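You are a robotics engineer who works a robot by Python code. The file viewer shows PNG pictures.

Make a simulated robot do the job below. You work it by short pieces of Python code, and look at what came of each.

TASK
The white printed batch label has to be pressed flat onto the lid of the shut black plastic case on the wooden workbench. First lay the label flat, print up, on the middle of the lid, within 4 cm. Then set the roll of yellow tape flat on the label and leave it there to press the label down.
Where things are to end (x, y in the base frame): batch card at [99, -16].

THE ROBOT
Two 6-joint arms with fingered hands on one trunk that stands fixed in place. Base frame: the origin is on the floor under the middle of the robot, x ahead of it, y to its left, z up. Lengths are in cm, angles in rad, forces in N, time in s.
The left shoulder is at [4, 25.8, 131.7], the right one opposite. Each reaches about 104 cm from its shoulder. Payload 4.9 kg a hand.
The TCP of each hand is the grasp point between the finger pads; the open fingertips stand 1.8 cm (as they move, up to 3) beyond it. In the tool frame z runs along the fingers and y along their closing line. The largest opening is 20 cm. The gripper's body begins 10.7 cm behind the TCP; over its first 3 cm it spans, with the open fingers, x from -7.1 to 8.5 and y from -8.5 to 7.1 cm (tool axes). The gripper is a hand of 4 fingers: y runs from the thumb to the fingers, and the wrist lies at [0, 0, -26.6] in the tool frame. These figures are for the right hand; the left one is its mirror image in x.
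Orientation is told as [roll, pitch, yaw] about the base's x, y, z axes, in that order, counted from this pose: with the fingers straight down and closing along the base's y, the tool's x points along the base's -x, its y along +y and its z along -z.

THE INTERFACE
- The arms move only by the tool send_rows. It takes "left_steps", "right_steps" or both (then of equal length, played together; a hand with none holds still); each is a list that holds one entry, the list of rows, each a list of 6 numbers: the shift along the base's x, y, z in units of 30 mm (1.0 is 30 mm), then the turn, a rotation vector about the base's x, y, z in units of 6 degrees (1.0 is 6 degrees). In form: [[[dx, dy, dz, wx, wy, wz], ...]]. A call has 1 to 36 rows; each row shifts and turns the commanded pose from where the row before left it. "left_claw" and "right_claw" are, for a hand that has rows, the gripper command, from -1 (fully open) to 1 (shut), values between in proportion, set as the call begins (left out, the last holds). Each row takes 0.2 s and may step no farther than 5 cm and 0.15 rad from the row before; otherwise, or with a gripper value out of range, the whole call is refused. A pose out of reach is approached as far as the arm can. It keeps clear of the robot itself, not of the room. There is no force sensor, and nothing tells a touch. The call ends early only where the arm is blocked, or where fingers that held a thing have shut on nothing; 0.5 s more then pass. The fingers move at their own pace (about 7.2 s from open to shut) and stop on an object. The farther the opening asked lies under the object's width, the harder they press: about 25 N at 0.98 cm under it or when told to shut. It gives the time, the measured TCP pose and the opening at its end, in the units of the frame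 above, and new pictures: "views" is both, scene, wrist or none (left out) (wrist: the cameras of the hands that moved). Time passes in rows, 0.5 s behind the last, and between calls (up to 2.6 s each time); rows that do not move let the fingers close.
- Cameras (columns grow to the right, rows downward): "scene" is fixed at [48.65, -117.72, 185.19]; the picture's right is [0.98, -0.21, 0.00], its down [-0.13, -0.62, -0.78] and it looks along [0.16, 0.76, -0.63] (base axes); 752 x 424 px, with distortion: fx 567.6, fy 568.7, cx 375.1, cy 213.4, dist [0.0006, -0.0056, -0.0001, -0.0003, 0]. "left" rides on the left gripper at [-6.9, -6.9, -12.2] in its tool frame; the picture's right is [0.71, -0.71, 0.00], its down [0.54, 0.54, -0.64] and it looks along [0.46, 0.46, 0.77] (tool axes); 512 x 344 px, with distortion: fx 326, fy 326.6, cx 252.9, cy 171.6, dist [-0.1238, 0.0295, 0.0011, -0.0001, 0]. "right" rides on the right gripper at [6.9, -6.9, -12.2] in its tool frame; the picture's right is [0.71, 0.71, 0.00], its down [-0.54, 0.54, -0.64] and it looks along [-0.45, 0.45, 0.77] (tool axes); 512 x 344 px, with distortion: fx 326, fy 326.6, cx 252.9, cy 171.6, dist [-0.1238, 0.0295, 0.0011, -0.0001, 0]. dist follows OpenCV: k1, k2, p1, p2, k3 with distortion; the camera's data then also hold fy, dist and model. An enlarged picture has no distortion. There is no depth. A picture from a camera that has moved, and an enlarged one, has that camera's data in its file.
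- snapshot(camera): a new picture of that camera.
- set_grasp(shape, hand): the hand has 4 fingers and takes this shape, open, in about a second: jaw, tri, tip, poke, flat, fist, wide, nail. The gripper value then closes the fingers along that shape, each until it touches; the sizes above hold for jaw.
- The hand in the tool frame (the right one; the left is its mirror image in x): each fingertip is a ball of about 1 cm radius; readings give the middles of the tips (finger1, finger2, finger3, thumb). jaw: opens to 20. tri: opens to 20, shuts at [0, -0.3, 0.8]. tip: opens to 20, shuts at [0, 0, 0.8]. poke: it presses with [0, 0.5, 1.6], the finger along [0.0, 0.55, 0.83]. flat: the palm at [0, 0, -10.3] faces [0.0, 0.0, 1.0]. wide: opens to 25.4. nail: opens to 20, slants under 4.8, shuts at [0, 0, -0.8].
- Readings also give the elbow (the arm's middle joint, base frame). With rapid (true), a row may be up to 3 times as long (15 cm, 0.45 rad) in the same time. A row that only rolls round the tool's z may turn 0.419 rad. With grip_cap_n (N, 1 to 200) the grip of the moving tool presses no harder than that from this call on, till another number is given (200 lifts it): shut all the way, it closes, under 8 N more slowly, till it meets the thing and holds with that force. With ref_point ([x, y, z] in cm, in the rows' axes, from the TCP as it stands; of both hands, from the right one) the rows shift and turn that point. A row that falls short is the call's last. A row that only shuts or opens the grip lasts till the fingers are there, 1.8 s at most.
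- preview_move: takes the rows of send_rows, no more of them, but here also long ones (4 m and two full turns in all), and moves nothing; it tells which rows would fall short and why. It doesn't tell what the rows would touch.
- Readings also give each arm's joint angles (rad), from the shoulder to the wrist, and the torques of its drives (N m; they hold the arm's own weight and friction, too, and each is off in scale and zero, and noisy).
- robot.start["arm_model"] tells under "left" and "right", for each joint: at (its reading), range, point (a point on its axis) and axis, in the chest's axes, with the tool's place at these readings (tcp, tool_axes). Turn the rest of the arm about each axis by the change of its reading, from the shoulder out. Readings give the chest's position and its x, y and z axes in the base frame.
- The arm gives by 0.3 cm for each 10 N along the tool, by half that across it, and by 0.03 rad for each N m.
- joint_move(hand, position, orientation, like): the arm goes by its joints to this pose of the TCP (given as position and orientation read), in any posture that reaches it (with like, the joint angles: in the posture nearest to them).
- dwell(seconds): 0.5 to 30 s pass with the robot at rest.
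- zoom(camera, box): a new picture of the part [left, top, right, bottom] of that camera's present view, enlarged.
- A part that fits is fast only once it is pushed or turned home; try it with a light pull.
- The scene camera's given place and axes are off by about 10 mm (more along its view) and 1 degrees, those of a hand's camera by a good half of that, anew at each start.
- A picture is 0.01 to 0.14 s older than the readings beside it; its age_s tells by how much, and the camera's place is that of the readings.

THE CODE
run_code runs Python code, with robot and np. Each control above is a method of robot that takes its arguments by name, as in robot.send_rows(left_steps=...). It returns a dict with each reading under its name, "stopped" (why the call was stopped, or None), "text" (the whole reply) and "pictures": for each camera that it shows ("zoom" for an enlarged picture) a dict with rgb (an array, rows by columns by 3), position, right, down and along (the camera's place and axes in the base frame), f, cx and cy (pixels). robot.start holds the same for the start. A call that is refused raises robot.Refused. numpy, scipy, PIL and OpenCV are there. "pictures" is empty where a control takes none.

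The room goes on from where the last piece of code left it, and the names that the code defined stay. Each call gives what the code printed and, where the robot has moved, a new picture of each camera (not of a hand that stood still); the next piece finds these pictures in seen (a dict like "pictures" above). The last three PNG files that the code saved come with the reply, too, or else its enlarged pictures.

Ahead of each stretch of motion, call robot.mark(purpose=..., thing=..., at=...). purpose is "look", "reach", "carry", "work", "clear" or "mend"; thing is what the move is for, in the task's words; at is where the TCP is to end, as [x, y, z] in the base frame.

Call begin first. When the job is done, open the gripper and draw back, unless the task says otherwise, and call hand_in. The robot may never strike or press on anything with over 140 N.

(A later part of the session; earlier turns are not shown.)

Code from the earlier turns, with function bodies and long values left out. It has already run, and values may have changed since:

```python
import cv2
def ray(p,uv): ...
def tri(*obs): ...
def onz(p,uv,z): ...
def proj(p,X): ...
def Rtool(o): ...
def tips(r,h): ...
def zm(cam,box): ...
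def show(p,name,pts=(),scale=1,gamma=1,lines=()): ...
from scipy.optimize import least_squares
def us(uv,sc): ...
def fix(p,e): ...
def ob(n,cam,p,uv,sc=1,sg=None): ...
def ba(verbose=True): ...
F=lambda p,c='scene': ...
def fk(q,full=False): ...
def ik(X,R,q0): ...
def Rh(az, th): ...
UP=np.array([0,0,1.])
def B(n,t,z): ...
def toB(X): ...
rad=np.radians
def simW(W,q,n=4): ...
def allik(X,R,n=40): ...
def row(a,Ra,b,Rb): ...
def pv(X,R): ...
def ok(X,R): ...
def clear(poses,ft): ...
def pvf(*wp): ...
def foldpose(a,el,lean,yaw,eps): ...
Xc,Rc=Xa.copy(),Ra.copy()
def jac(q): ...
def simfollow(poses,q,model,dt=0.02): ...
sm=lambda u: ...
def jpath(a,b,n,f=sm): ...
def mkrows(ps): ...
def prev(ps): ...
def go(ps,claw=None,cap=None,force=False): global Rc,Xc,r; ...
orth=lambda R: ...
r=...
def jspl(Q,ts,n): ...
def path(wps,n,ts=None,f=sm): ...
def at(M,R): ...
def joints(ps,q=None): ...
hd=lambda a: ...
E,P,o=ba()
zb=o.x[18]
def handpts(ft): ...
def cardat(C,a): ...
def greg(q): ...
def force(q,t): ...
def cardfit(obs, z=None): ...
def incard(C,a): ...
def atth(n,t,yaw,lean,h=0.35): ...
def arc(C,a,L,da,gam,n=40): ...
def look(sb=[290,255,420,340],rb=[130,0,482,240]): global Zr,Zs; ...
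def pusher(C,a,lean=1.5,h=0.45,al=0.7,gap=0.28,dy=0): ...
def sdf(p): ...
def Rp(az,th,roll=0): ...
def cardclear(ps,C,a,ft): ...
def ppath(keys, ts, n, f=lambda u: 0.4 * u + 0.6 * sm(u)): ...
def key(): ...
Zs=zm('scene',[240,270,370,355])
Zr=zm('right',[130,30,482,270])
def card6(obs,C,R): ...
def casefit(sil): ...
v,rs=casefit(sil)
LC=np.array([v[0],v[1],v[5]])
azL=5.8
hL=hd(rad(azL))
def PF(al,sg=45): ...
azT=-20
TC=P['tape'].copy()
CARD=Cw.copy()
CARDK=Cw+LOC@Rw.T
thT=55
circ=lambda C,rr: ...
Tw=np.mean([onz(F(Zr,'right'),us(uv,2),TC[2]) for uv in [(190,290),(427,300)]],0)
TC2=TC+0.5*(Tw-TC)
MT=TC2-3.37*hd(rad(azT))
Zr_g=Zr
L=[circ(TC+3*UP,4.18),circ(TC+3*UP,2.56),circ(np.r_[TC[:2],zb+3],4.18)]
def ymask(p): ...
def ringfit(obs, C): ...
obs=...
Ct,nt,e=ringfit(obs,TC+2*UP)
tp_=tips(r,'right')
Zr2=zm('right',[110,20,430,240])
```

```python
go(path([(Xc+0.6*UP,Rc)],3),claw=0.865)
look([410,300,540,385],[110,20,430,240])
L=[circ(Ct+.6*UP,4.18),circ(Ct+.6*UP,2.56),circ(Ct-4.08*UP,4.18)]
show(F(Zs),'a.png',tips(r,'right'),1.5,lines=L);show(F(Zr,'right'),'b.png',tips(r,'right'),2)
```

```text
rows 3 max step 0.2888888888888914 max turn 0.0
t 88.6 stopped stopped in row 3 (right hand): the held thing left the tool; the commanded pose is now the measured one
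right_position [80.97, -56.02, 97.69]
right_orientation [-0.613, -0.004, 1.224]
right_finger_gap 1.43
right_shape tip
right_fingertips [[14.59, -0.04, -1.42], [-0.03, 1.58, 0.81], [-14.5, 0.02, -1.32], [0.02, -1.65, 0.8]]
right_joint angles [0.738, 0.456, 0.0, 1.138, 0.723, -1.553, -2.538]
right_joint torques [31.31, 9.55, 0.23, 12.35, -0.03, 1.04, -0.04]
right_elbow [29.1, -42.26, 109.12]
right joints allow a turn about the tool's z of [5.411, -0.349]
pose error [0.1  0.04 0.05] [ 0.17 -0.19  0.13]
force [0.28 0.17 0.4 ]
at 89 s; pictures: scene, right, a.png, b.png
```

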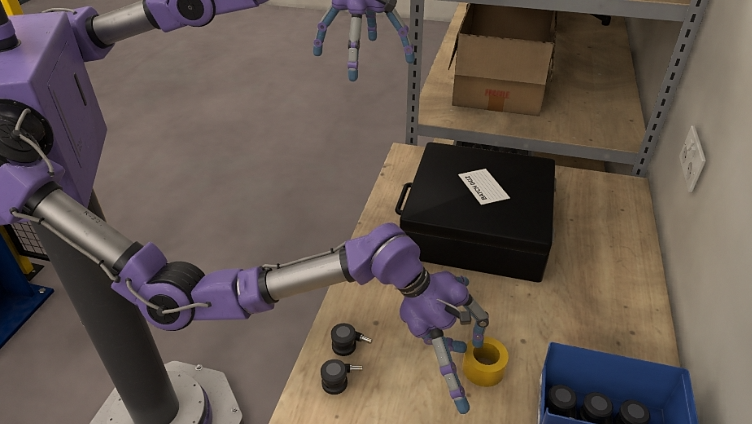

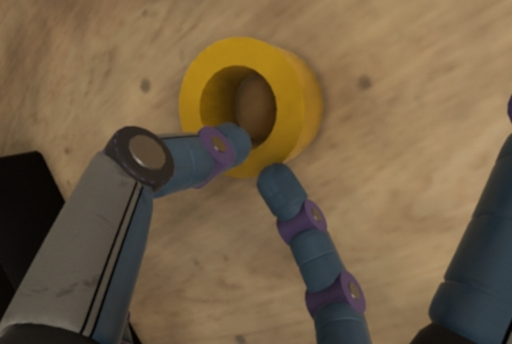

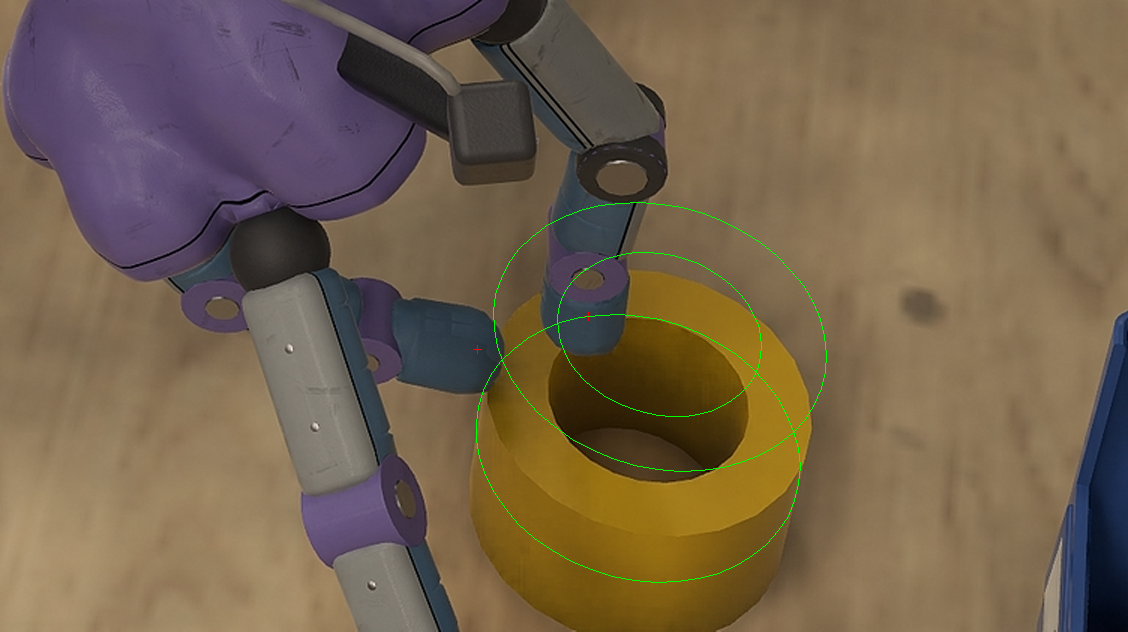

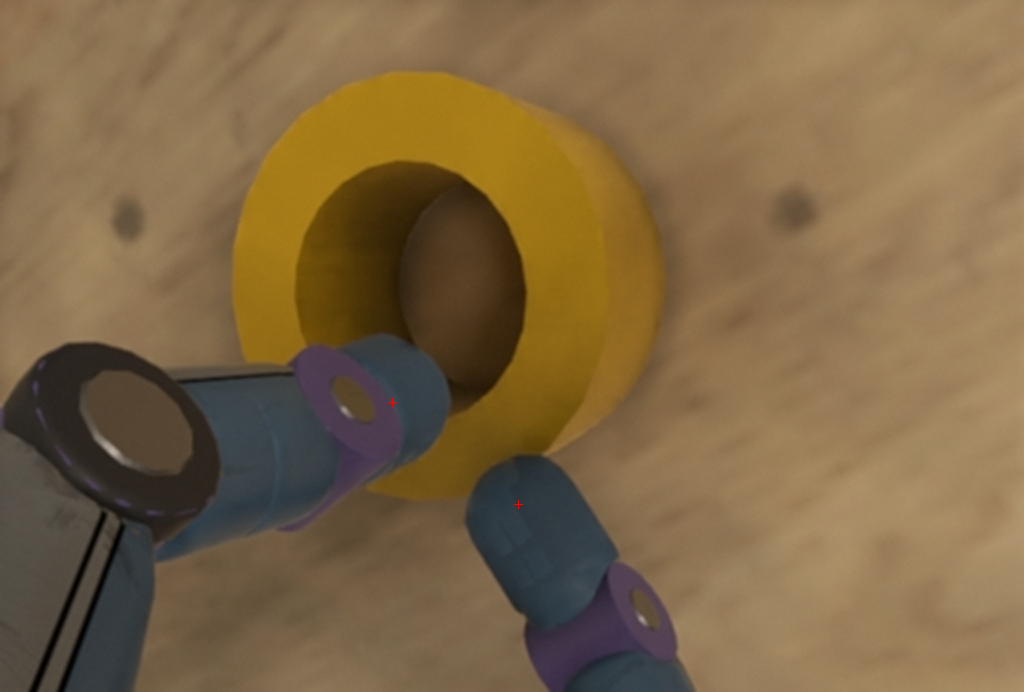

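```python
Xc=0.4*Xc+0.6*np.array(r['right_position']);Rc=Rtool(r['right_orientation'])
TC=np.mean([onz(F(Zs),us(uv,1.5),TC[2]) for uv in [(549,392),(748,410)]],0);print(TC,P['tape']);P['tape']=TC
MT=TC-3.32*hd(rad(azT));MT[2]=zb+2.65
robot.mark(purpose='mend',thing='roll of yellow tape, which slipped back onto the bench',at=[float(v) for v in at(MT,Rp(azT,thT))[0]])
ps=ppath([key(),(MT,azT,thT,0)],[0,1],10,f=lambda u:sm(u**1.5))
if go(ps,claw=0.665):
    go(path([(Xc-0.3*UP,Rc)],5),claw=1,cap=10)
look([410,305,540,390],[90,0,430,240])
L=[circ(TC,4.18),circ(TC,2.56),circ(np.r_[TC[:2],zb],4.18)]
show(F(Zs),'a.png',tips(r,'right'),1.5,lines=L);show(F(Zr,'right'),'b.png',tips(r,'right'),2)
```

```text
[ 84.38 -57.48  94.99] [ 84.3  -57.37  94.99]
rows 10 max step 0.7310789215953408 max turn 0.0009122793726945234
t 91.4 stopped None
right_position [80.94, -56.3, 93.75]
right_orientation [-0.611, -0.005, 1.222]
right_finger_gap 3.28
right_shape tip
right_fingertips [[14.63, 0.01, -1.37], [0.02, 2.61, 0.8], [-14.5, 0.02, -1.32], [0.02, -2.59, 0.79]]
right_joint angles [0.707, 0.445, 0.0, 1.086, 0.681, -1.45, -2.581]
right_joint torques [30.1, 8.81, -0.16, 12.51, -0.06, 1.31, -0.05]
right_elbow [27.94, -42.03, 108.34]
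right joints allow a turn about the tool's z of [5.585, -0.349]
pose error [ 0.11 -0.11  0.14] [ 0.27 -0.11  0.02]
rows 5 max step 0.08880000000000621 max turn 0.0
t 93.7 stopped None
right_position [80.73, -56.15, 93.44]
right_orientation [-0.611, -0.005, 1.222]
right_finger_gap 1.6
right_shape tip
right_fingertips [[12.26, 0.03, 0.27], [0.0, 1.41, 0.72], [-11.7, -0.04, 0.57], [-0.02, -1.68, 0.71]]
right_joint angles [0.703, 0.445, 0.0, 1.089, 0.681, -1.45, -2.58]
right_joint torques [28.99, 9.79, -0.17, 11.66, -0.1, 1.0, -0.05]
right_elbow [28.05, -42.15, 108.3]
right joints allow a turn about the tool's z of [5.585, -0.349]
pose error [-0.1   0.04  0.13] [ 0.27 -0.11  0.02]
force [-1.02  1.    2.81]
at 94 s; pictures: scene, right, a.png, b.png
```

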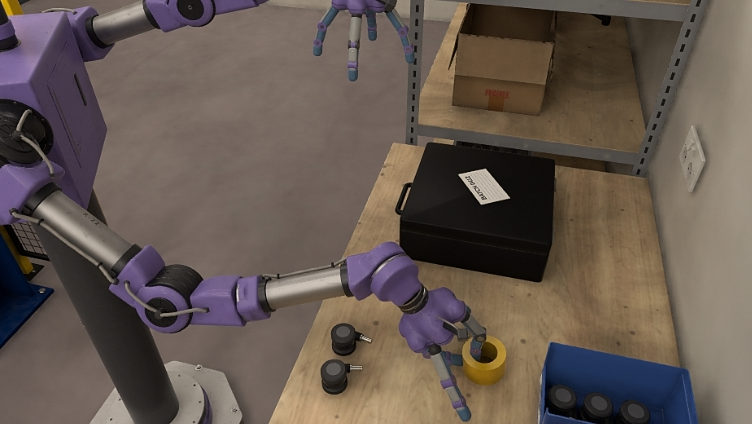

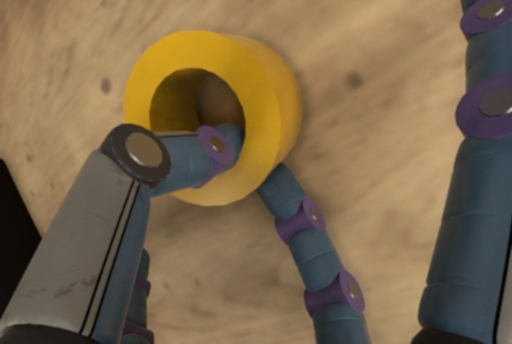

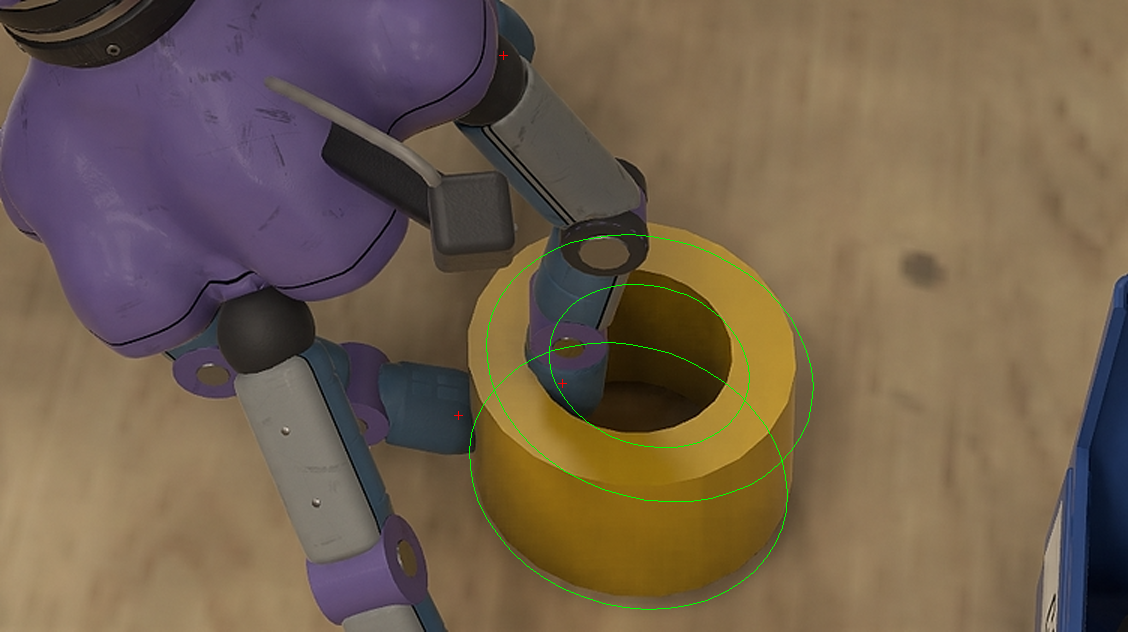

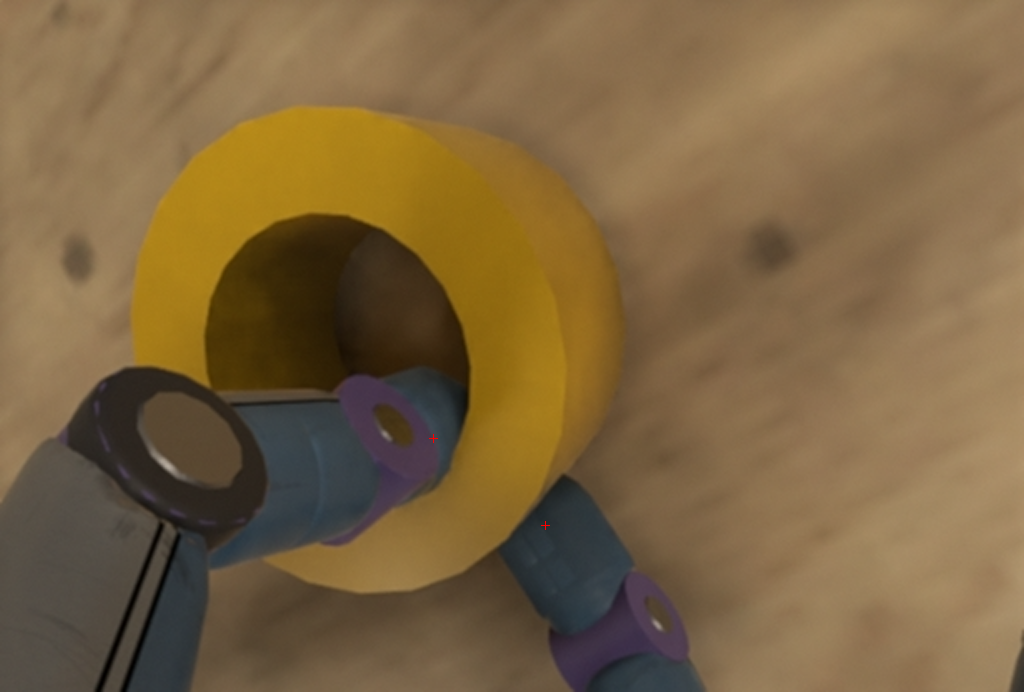

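```python
Zr_g=Zr;Xg=np.array(r['right_position']);Xgc=Xc.copy()
robot.mark(purpose='carry',thing='roll of yellow tape',at=[95.2,-16.5,105.8])
go(path([(Xc+3*UP,Rc)],6))
look([410,295,540,380],[90,0,430,240]);print([np.array(np.nonzero(ymask(p))).mean(1) for p in (Zr_g,Zr)])
```

```text
rows 6 max step 0.7222222222222285 max turn 0.0
t 95.3 stopped None
right_position [80.9, -56.29, 96.44]
right_orientation [-0.611, -0.005, 1.222]
right_finger_gap 1.6
right_shape tip
right_fingertips [[11.64, 0.07, 0.65], [0.0, 1.51, 0.75], [-11.58, -0.03, 0.55], [-0.05, -1.57, 0.68]]
right_joint angles [0.726, 0.456, 0.0, 1.124, 0.712, -1.52, -2.552]
right_joint torques [32.13, 8.56, 0.09, 12.74, -0.05, 1.27, 0.03]
right_elbow [28.95, -42.51, 108.71]
right joints allow a turn about the tool's z of [5.411, -0.349]
pose error [ 0.07 -0.1   0.13] [ 0.27 -0.11  0.02]
force [-0.9   0.29  0.23]
[array([141.14, 193.45]), array([139.85, 192.1 ])]
at 95 s; pictures: scene, right, a.png, b.png
```

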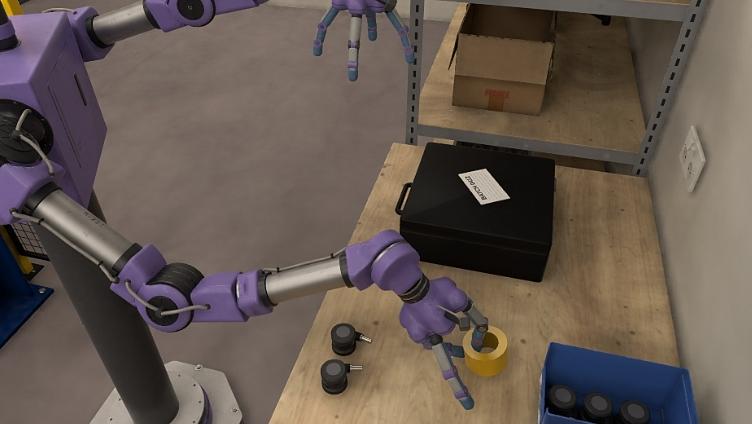

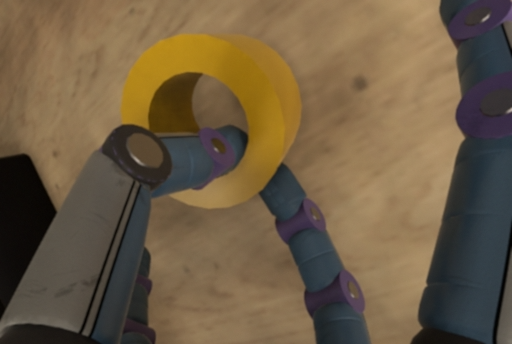

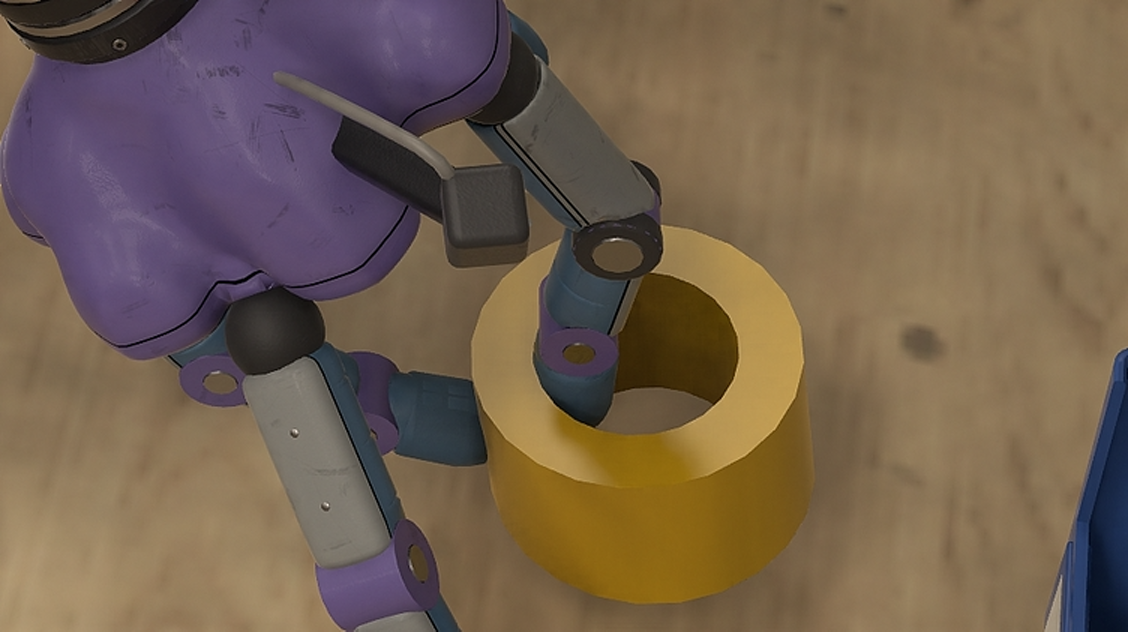

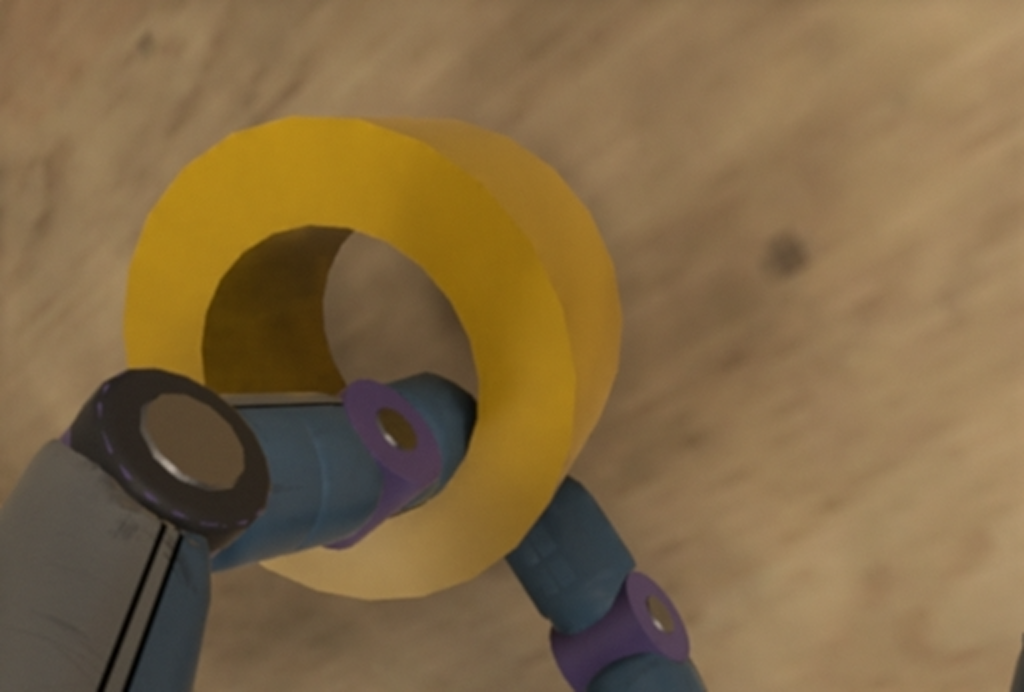

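```python
obs=[(F(Zs),us(uv,1.5),2.56,0) for uv in [(655,274),(712,297),(738,350),(715,407),(640,435),(580,423)]]+[(F(Zs),us(uv,1.5),4.18,0) for uv in [(680,228),(760,266),(803,345),(775,432),(640,488),(540,464),(473,365),(505,279)]]+[(F(Zs),us(uv,1.5),4.18,4.68) for uv in [(650,603),(550,574),(760,570)]]
obs+=[(F(Zr,'right'),us(uv,2),2.56,0) for uv in [(202,350),(235,262),(320,226),(410,257),(467,335),(478,410)]]+[(F(Zr,'right'),us(uv,2),4.18,0) for uv in [(125,320),(185,168),(300,116),(575,400),(375,600),(500,565)]]
Ct,nt,e=ringfit(obs,TC+3*UP);print(Ct,nt,e,'tilt',np.degrees(np.arccos(nt[2])),nt@hd(rad(azT)),nt@hd(rad(azT+90)));tp_=tips(r,'right')
for X in tp_[[1,3]]: d=X-Ct;print('height over top',d@nt,'radius',np.linalg.norm(d-nt*(d@nt)))
Xt=np.array(r['right_position']);Rt=Rtool(r['right_orientation']);cH=Rt.T@(Ct-Xt);nH=Rt.T@nt
def lowpt(x,R):
    n_=R@nH;cb=x+R@cH-4.68*n_;d=-UP+n_*n_[2];d/=np.linalg.norm(d);return cb+4.18*d,cb,d
print('lowest',lowpt(Xt,Rt)[0],'finger bottom',tp_[1][2]-1)
zc=102.62
def placeM(th,short=0.3):
    x,R=at(np.zeros(3),Rp(azL,th));lp,cb,d=lowpt(x,R);dh=d*[1,1,0];dh/=np.linalg.norm(dh)
    return np.r_[CARD[:2],zc]-short*hL+4.18*dh-lp
for th in (54,55,56,57,58):
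    Mq=placeM(th);q,e=ik(*at(Mq,Rp(azL,th)),[1.2,-.1,0,.7,.35,-1.4,-2.7]);print(th,Mq,q,round(e,2),prev([at(Mq+3*UP,Rp(azL,th)),at(Mq,Rp(azL,th))]))
```

```text
[ 83.73 -57.31  98.53] [-0.19  0.08  0.98] 0.1200029126196851 tilt 11.835451169790847 -0.20474645740045935 0.012065901193714772
height over top -2.7119032259675677 radius 4.464894131190119
height over top -1.4339717776147538 radius 1.662122426180247
lowest [ 80.86 -56.07  93.09] finger bottom 93.95944535109574
rows 2 max step 43.84478150270883 max turn 0.45062733168580743
54 [ 95.14 -16.51 105.32] [ 1.21 -0.11  0.    0.6   0.36 -1.39 -2.76] 0.0 every row is in reach
rows 2 max step 43.86754848543011 max turn 0.45029494701453704
55 [ 95.18 -16.5  105.32] [ 1.24 -0.11  0.    0.54  0.36 -1.38 -2.76] 0.0 every row is in reach
rows 2 max step 43.89008546538867 max turn 0.45062733168580743
56 [ 95.23 -16.5  105.31] [ 1.28 -0.1   0.    0.47  0.36 -1.37 -2.76] 0.0 every row is in reach
rows 2 max step 43.91238944997997 max turn 0.4516230175910924
57 [ 95.28 -16.5  105.29] [ 1.32 -0.1   0.    0.39  0.36 -1.34 -2.77] 0.0 every row is in reach
rows 2 max step 43.93445919885218 max turn 0.45327763262996323
58 [ 95.32 -16.49 105.28] [ 1.42 -0.1   0.    0.22  0.34 -1.27 -2.79] 0.0 every row is in reach
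at 95 s; pictures: scene
```

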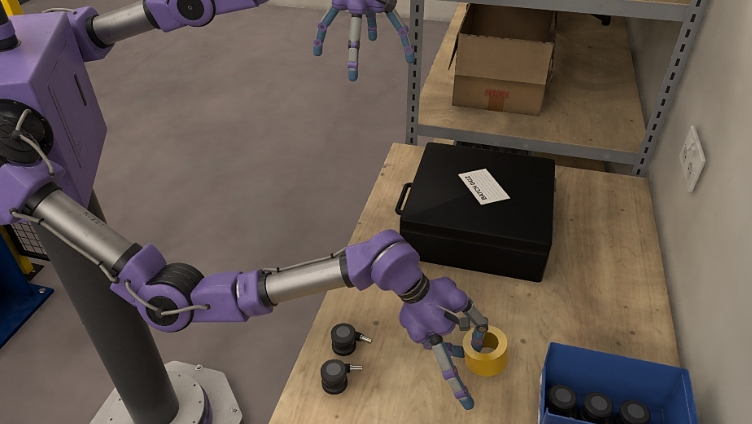

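```python
thP=56;Mq=placeM(thP,0.15);k0=key();FTc=r['right_fingertips'];Zr_g=Zr
keys=[k0,(k0[0]+np.array([0.3,2.0,9.5]),-18,55,0),(np.array([87,-38,110.5]),-7.5,55,0),(Mq+np.array([-1.0,-2.3,3.8]),4.3,55.7,0),(Mq+1.3*UP,azL,thP,0)]
ps=ppath(keys,[0,.24,.55,.86,1],30,f=lambda u:0.25*u+0.75*sm(u));c=clear(ps,FTc);print(c,joints(ps)[::5])
m=min(sdf(p)['case'] for x,R in ps for p in circ(np.r_[lowpt(x,R)[1][:2],lowpt(x,R)[0][2]],4.2)[::4]);print(m)
if m>1 and c['case']>1: go(ps)
look([420,135,550,220],[90,0,430,240]);print([np.array(np.nonzero(ymask(p))).mean(1) for p in (Zr_g,Zr)])
def ringlines():
    x=np.array(r['right_position']);R=Rtool(r['right_orientation']);c_=x+R@cH;n_=R@nH;e1=np.cross(n_,[0,1,0]);e1/=np.linalg.norm(e1);e2=np.cross(n_,e1)
    return [[c_-dp*n_+rr*(np.cos(a)*e1+np.sin(a)*e2) for a in np.linspace(0,2*np.pi,49)] for rr,dp in ((4.18,0),(2.56,0),(4.18,4.68))]
show(F(Zs),'a.png',CARDK,1.5,0.8,lines=ringlines());show(F(Zr,'right'),'b.png',CARDK,2,0.8,lines=ringlines())
```

```text
{'bench': 4.1, 'cas1': 11.6, 'cas2': 13.1, 'tape': -0.5, 'case': 2.4} [[ 0.73  0.46  1.13  0.71 -1.54 -2.54  0.  ]
 [ 0.78  0.46  1.18  0.77 -1.67 -2.5   0.  ]
 [ 0.86  0.41  1.23  0.81 -1.81 -2.47  0.  ]
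 [ 0.98  0.18  1.16  0.69 -1.86 -2.51  0.  ]
 [ 1.15 -0.03  0.84  0.48 -1.65 -2.65  0.  ]
 [ 1.28 -0.1   0.54  0.39 -1.45 -2.73  0.  ]]
1.495720487341515
rows 30 max step 3.477103331170141 max turn 0.034789819952051944
t 101.5 stopped None
right_position [94.85, -16.52, 107.28]
right_orientation [-0.594, -0.004, 1.666]
right_finger_gap 1.6
right_shape tip
right_fingertips [[11.47, 0.03, 0.56], [0.0, 1.51, 0.75], [-11.58, -0.03, 0.55], [-0.01, -1.63, 0.56]]
right_joint angles [1.292, -0.105, 0.0, 0.48, 0.372, -1.393, -2.745]
right_joint torques [40.19, -1.65, 0.18, 14.61, 0.15, 1.58, -0.03]
right_elbow [40.3, -21.81, 124.67]
right joints allow a turn about the tool's z of [5.76, -0.175]
pose error [-0.08  0.01  0.01] [ 0.23 -0.01 -0.35]
force [-1.05 -0.07 -1.21]
[array([139.85, 192.1 ]), array([157.61, 191.21])]
at 102 s; pictures: scene, right, a.png, b.png
```

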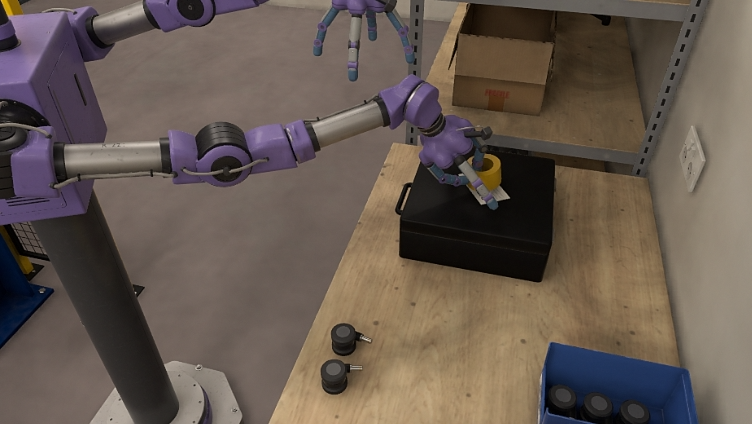

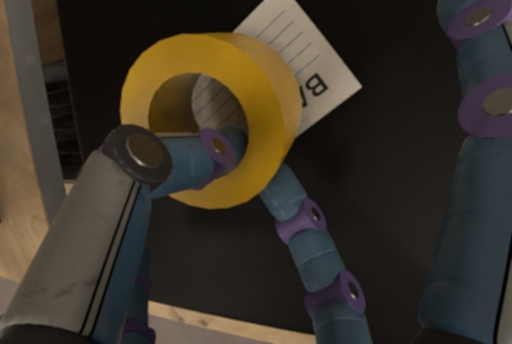

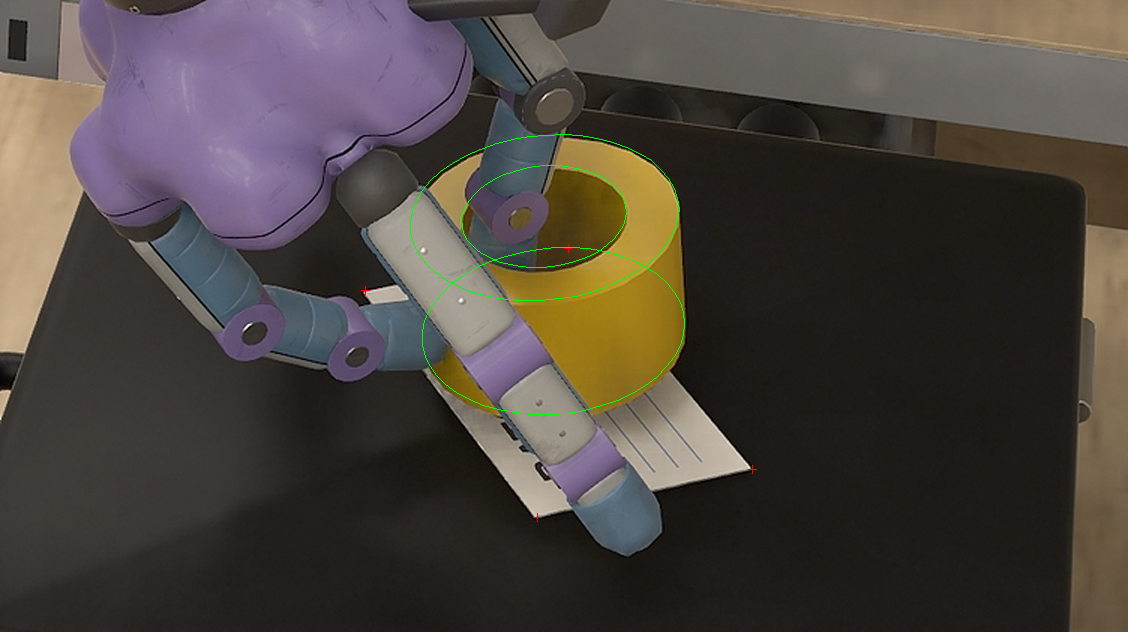

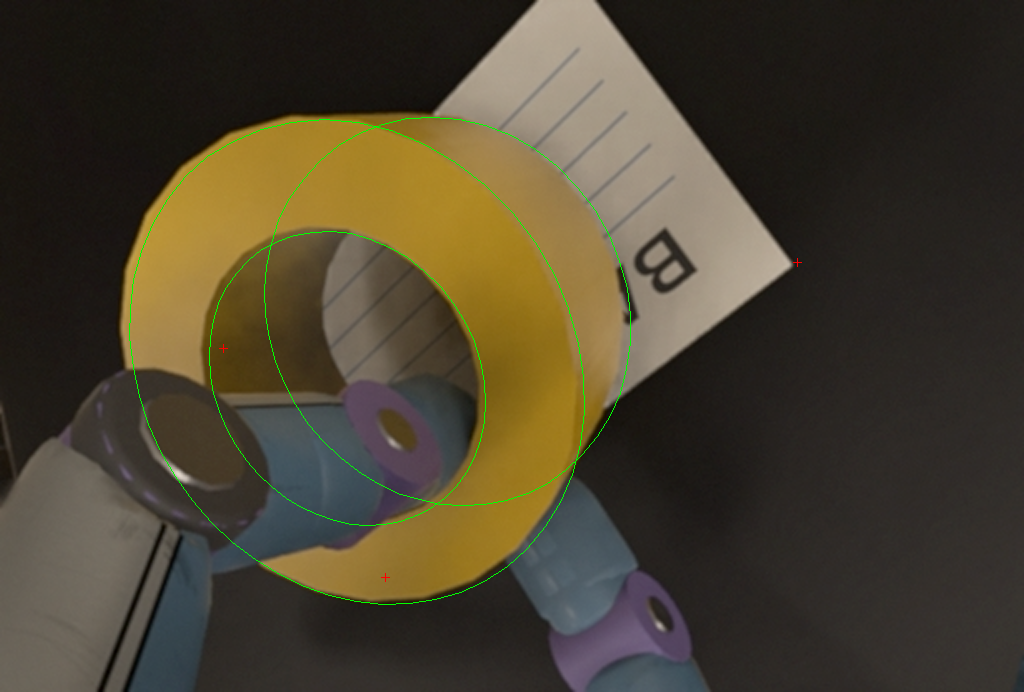

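```python
print(lowpt(np.array(r['right_position']),Rtool(r['right_orientation']))[0])
if go(path([(Xc-1.35*UP,Rc)],6)):
    print('force',force(r['right_joint angles'],r['right_joint torques'])[0])
    robot.mark(purpose='clear',thing='roll of yellow tape',at=[78,-24,118])
    go(path([(Xc+0.35*UP+0.15*hL,Rc)],5,f=lambda u:u**2),claw=0.62)
look([420,135,550,220],[90,0,430,240])
TT=np.r_[CARD[:2],zc+0.08+4.68];L=[circ(TT,4.18),circ(TT,2.56),circ(TT-4.68*UP,4.18)]
show(F(Zs),'a.png',CARDK,1.5,0.8,lines=L);show(F(Zr,'right'),'b.png',CARDK,2,0.8,lines=L)
```

```text
[ 94.66 -16.3  103.93]
rows 6 max step 0.32500000000000284 max turn 0.0
t 102.9 stopped None
right_position [94.9, -16.46, 106.06]
right_orientation [-0.59, 0.003, 1.675]
right_finger_gap 1.61
right_shape tip
right_fingertips [[11.47, 0.03, 0.56], [0.01, 1.29, 0.78], [-11.58, -0.03, 0.55], [-0.06, -1.49, 0.53]]
right_joint angles [1.295, -0.105, 0.0, 0.443, 0.356, -1.356, -2.766]
right_joint torques [39.03, -2.38, -0.14, 13.34, 0.16, 1.28, -0.04]
right_elbow [40.41, -21.69, 124.71]
right joints allow a turn about the tool's z of [5.76, -0.175]
pose error [-0.03  0.07  0.14] [-0.19  0.18  0.17]
force [-0.38 -0.25  0.53]
rows 5 max step 0.13708391590555605 max turn 0.0
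t 105.0 stopped None
right_position [95.0, -16.45, 106.4]
right_orientation [-0.592, 0.003, 1.674]
right_finger_gap 3.96
right_shape tip
right_fingertips [[14.52, 0.0, -1.25], [-0.01, 2.87, 0.81], [-14.61, 0.04, -1.31], [-0.09, -2.86, 0.83]]
right_joint angles [1.311, -0.105, 0.0, 0.419, 0.353, -1.344, -2.772]
right_joint torques [39.42, -1.44, -0.33, 13.45, 0.03, 1.22, -0.12]
right_elbow [40.56, -21.98, 125.45]
right joints allow a turn about the tool's z of [5.76, -0.175]
pose error [-0.08  0.07  0.13] [-0.18  0.06  0.11]
force [-0.16  0.4   0.21]
at 105 s; pictures: scene, right, a.png, b.png
```

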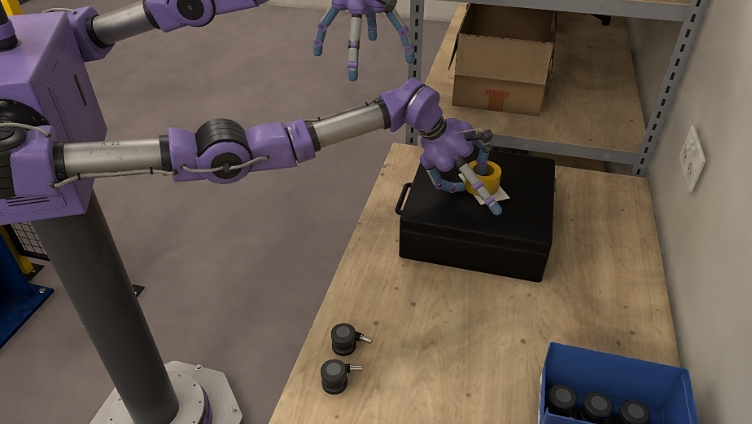

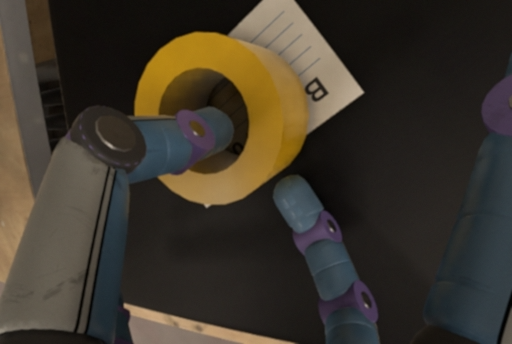

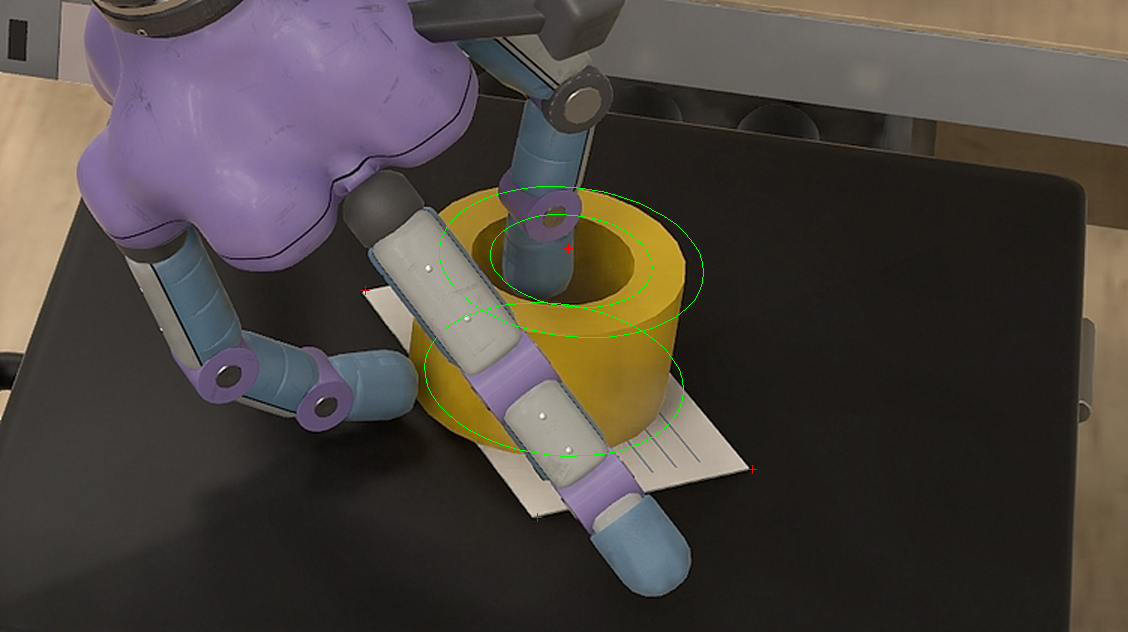

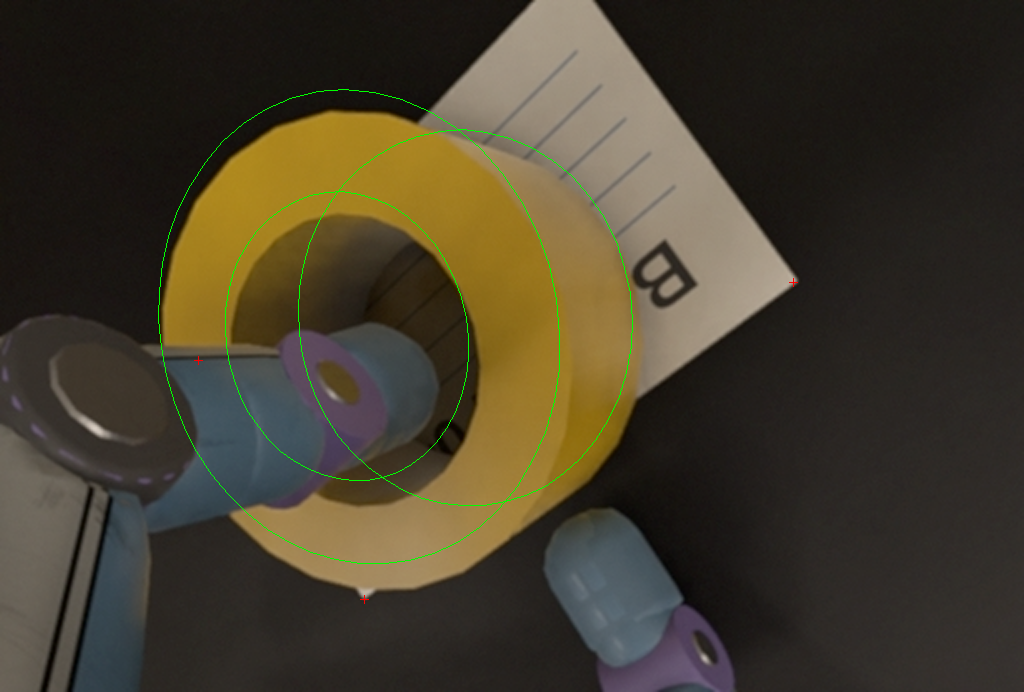

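```python
robot.mark(purpose='clear',thing='roll of yellow tape',at=[76,-27,119])
if go(path([(Xc+1.2*UP-0.35*hL,Rc),(Xc+4.5*UP-1.0*hL,Rc)],6)):
    k0=key()
    ps=ppath([k0,(k0[0]+np.array([-7,-3.5,5.5]),3.5,55,0),(np.array([76.5,-27,118.4]),-1,52,0)],[0,.42,1],22)
    FTw=[[14.3,0,-1.1],[0,11,.8],[-14.3,0,-1.1],[0,-11,.8]];print(clear(ps[6:],FTw),joints(ps)[::5])
    go(ps,claw=-1)
Zs=zm('scene',[420,135,550,220]);Zf=zm('scene',[290,120,700,424])
show(F(Zs),'a.png',CARDK,1.5,0.8)
box=[LC+sx*16.92*hd(v[2])+sy*16.96*hd(v[2]+np.pi/2) for sx,sy in ((-1,-1),(-1,1),(1,1),(1,-1))]
show(F(Zf),'b.png',[P['cas1'],P['cas2']]+box,1.5,0.8)
```

```text
rows 6 max step 1.1588953013696954 max turn 0.0
t 106.7 stopped None
right_position [93.99, -16.61, 110.75]
right_orientation [-0.592, 0.002, 1.676]
right_finger_gap 3.96
right_shape tip
right_fingertips [[14.52, -0.01, -1.23], [-0.01, 2.87, 0.81], [-14.61, 0.04, -1.31], [-0.09, -2.86, 0.83]]
right_joint angles [1.279, -0.108, 0.0, 0.592, 0.417, -1.524, -2.707]
right_joint torques [39.38, -1.49, -0.41, 12.77, 0.07, 1.31, -0.01]
right_elbow [40.31, -21.98, 124.42]
right joints allow a turn about the tool's z of [5.585, -0.175]
pose error [-0.1   0.01 -0.02] [-0.12  0.07  0.23]
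{'bench': 16.6, 'cas1': 23.2, 'cas2': 30.3, 'tape': 27.8, 'case': 4.5} [[ 1.26 -0.11  0.63  0.43 -1.55 -2.7   0.  ]
 [ 1.15 -0.1   0.92  0.52 -1.78 -2.6   0.  ]
 [ 1.04 -0.08  1.23  0.64 -2.03 -2.48  0.  ]
 [ 0.93 -0.03  1.49  0.78 -2.24 -2.35  0.  ]
 [ 0.85  0.02  1.67  0.89 -2.36 -2.25  0.  ]]
rows 22 max step 1.3122955365979032 max turn 0.008940912164154687
t 111.5 stopped None
right_position [76.03, -26.99, 119.18]
right_orientation [-0.661, 0.002, 1.552]
right_finger_gap 19.99
right_shape tip
right_fingertips [[14.52, -0.01, -1.23], [0.08, 10.88, 0.85], [-14.61, 0.04, -1.31], [-0.03, -10.96, 0.79]]
right_joint angles [0.846, 0.023, 0.0, 1.684, 0.906, -2.382, -2.232]
right_joint torques [30.76, 0.42, -0.2, 9.04, 0.17, 1.11, -0.02]
right_elbow [34.06, -26.37, 109.55]
right joints allow a turn about the tool's z of [5.236, -0.698]
pose error [0.02 0.   0.15] [-0.11  0.13 -0.08]
at 112 s; pictures: scene, right, a.png, b.png
```

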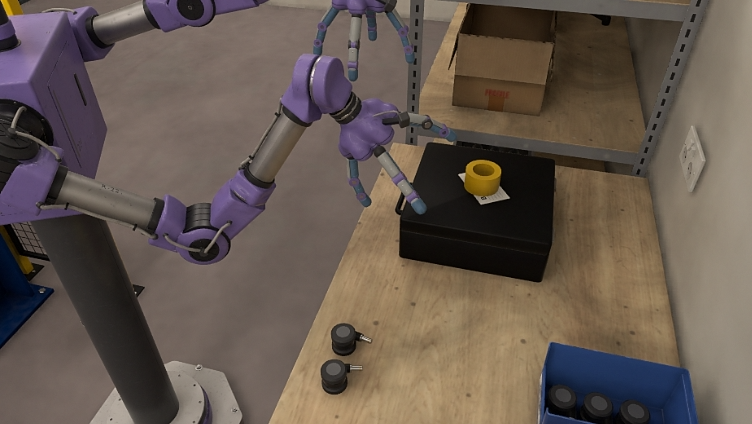

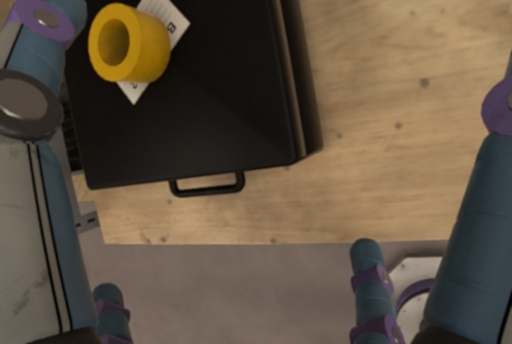

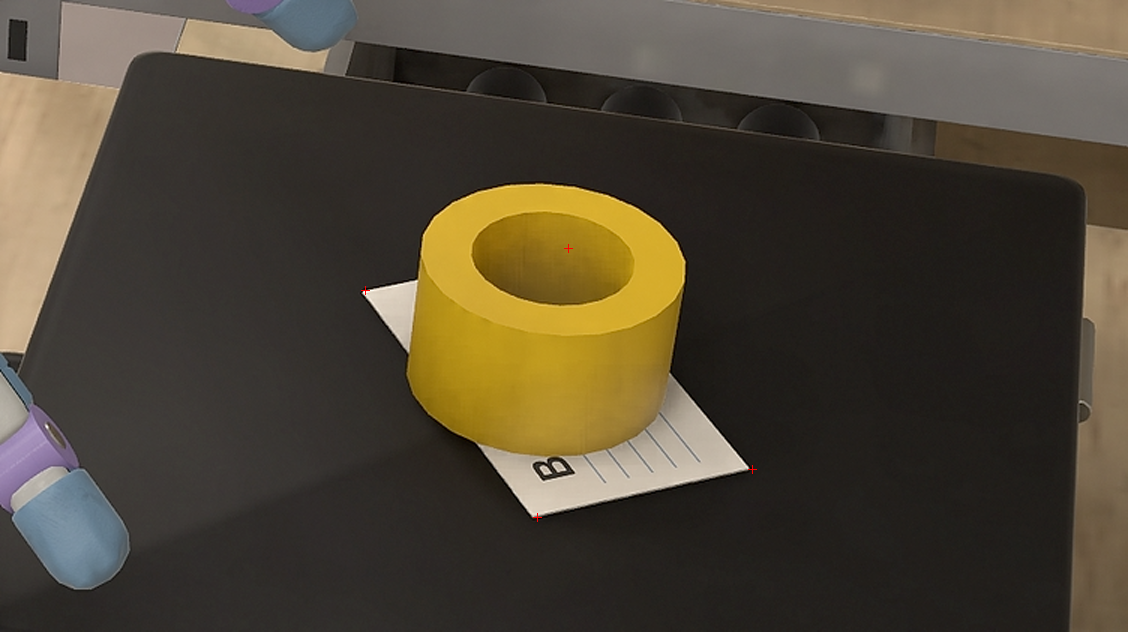

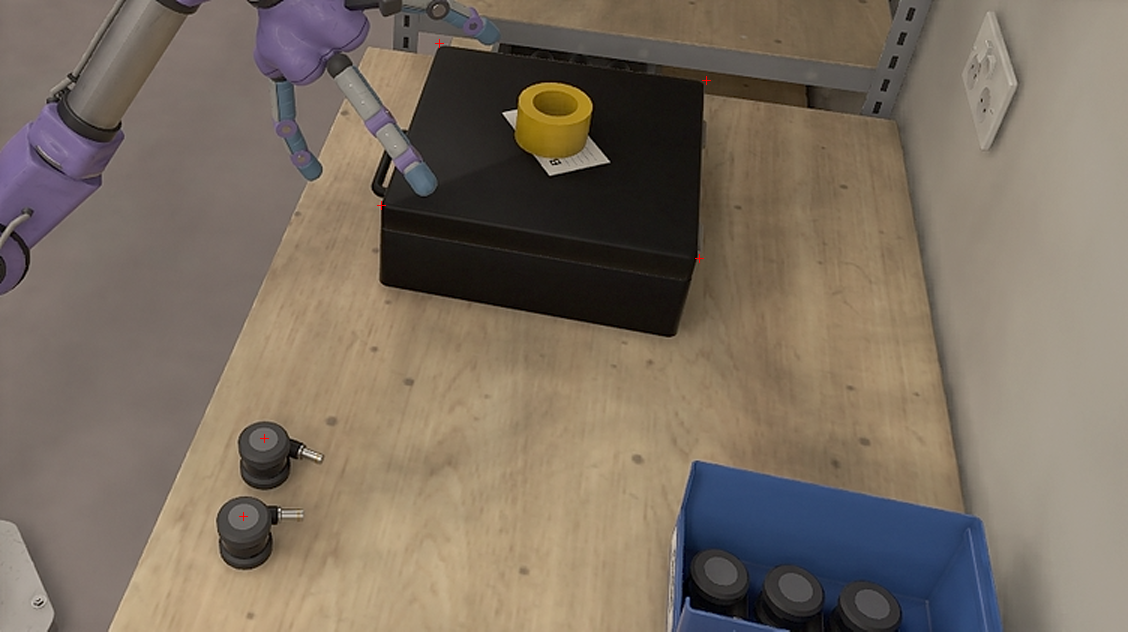

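```python
Cf,af,e=cardfit([(i,onz(F(Zs),us(uv,1.5),102.7)) for i,uv in [(0,(362,292)),(2,(750,468)),(3,(533,517))]]);print('label',Cf,e,'off lid middle',np.linalg.norm((Cf-LC)[:2]))
obs=[(F(Zs),us(uv,1.5),2.56,0) for uv in [(472,252),(545,212),(635,264),(560,305)]]+[(F(Zs),us(uv,1.5),4.18,0) for uv in [(421,246),(540,183),(686,268),(565,335)]]+[(F(Zs),us(uv,1.5),4.18,4.68) for uv in [(555,455),(478,441),(630,439)]]
Ct,nt,e=ringfit(obs,TT);print('tape top',Ct,'tilt',np.degrees(np.arccos(nt[2])),e);Tf=onz(F(Zs),us((553.5,258),1.5),107.38);print(Tf,'off label middle',np.linalg.norm((Tf-Cf)[:2]))
```

```text
label [ 98.98 -16.19 102.7 ] 0.038274173426259495 off lid middle 0.06345740878199829
tape top [ 98.17 -16.79 108.04] tilt 1.1874076136543568 0.02080552692401305
[ 98.58 -15.95 107.38] off label middle 0.4637529844076366
at 112 s; pictures: none, as the robot has not moved
```

Request:
hand_in()

```text
Handed in.
```

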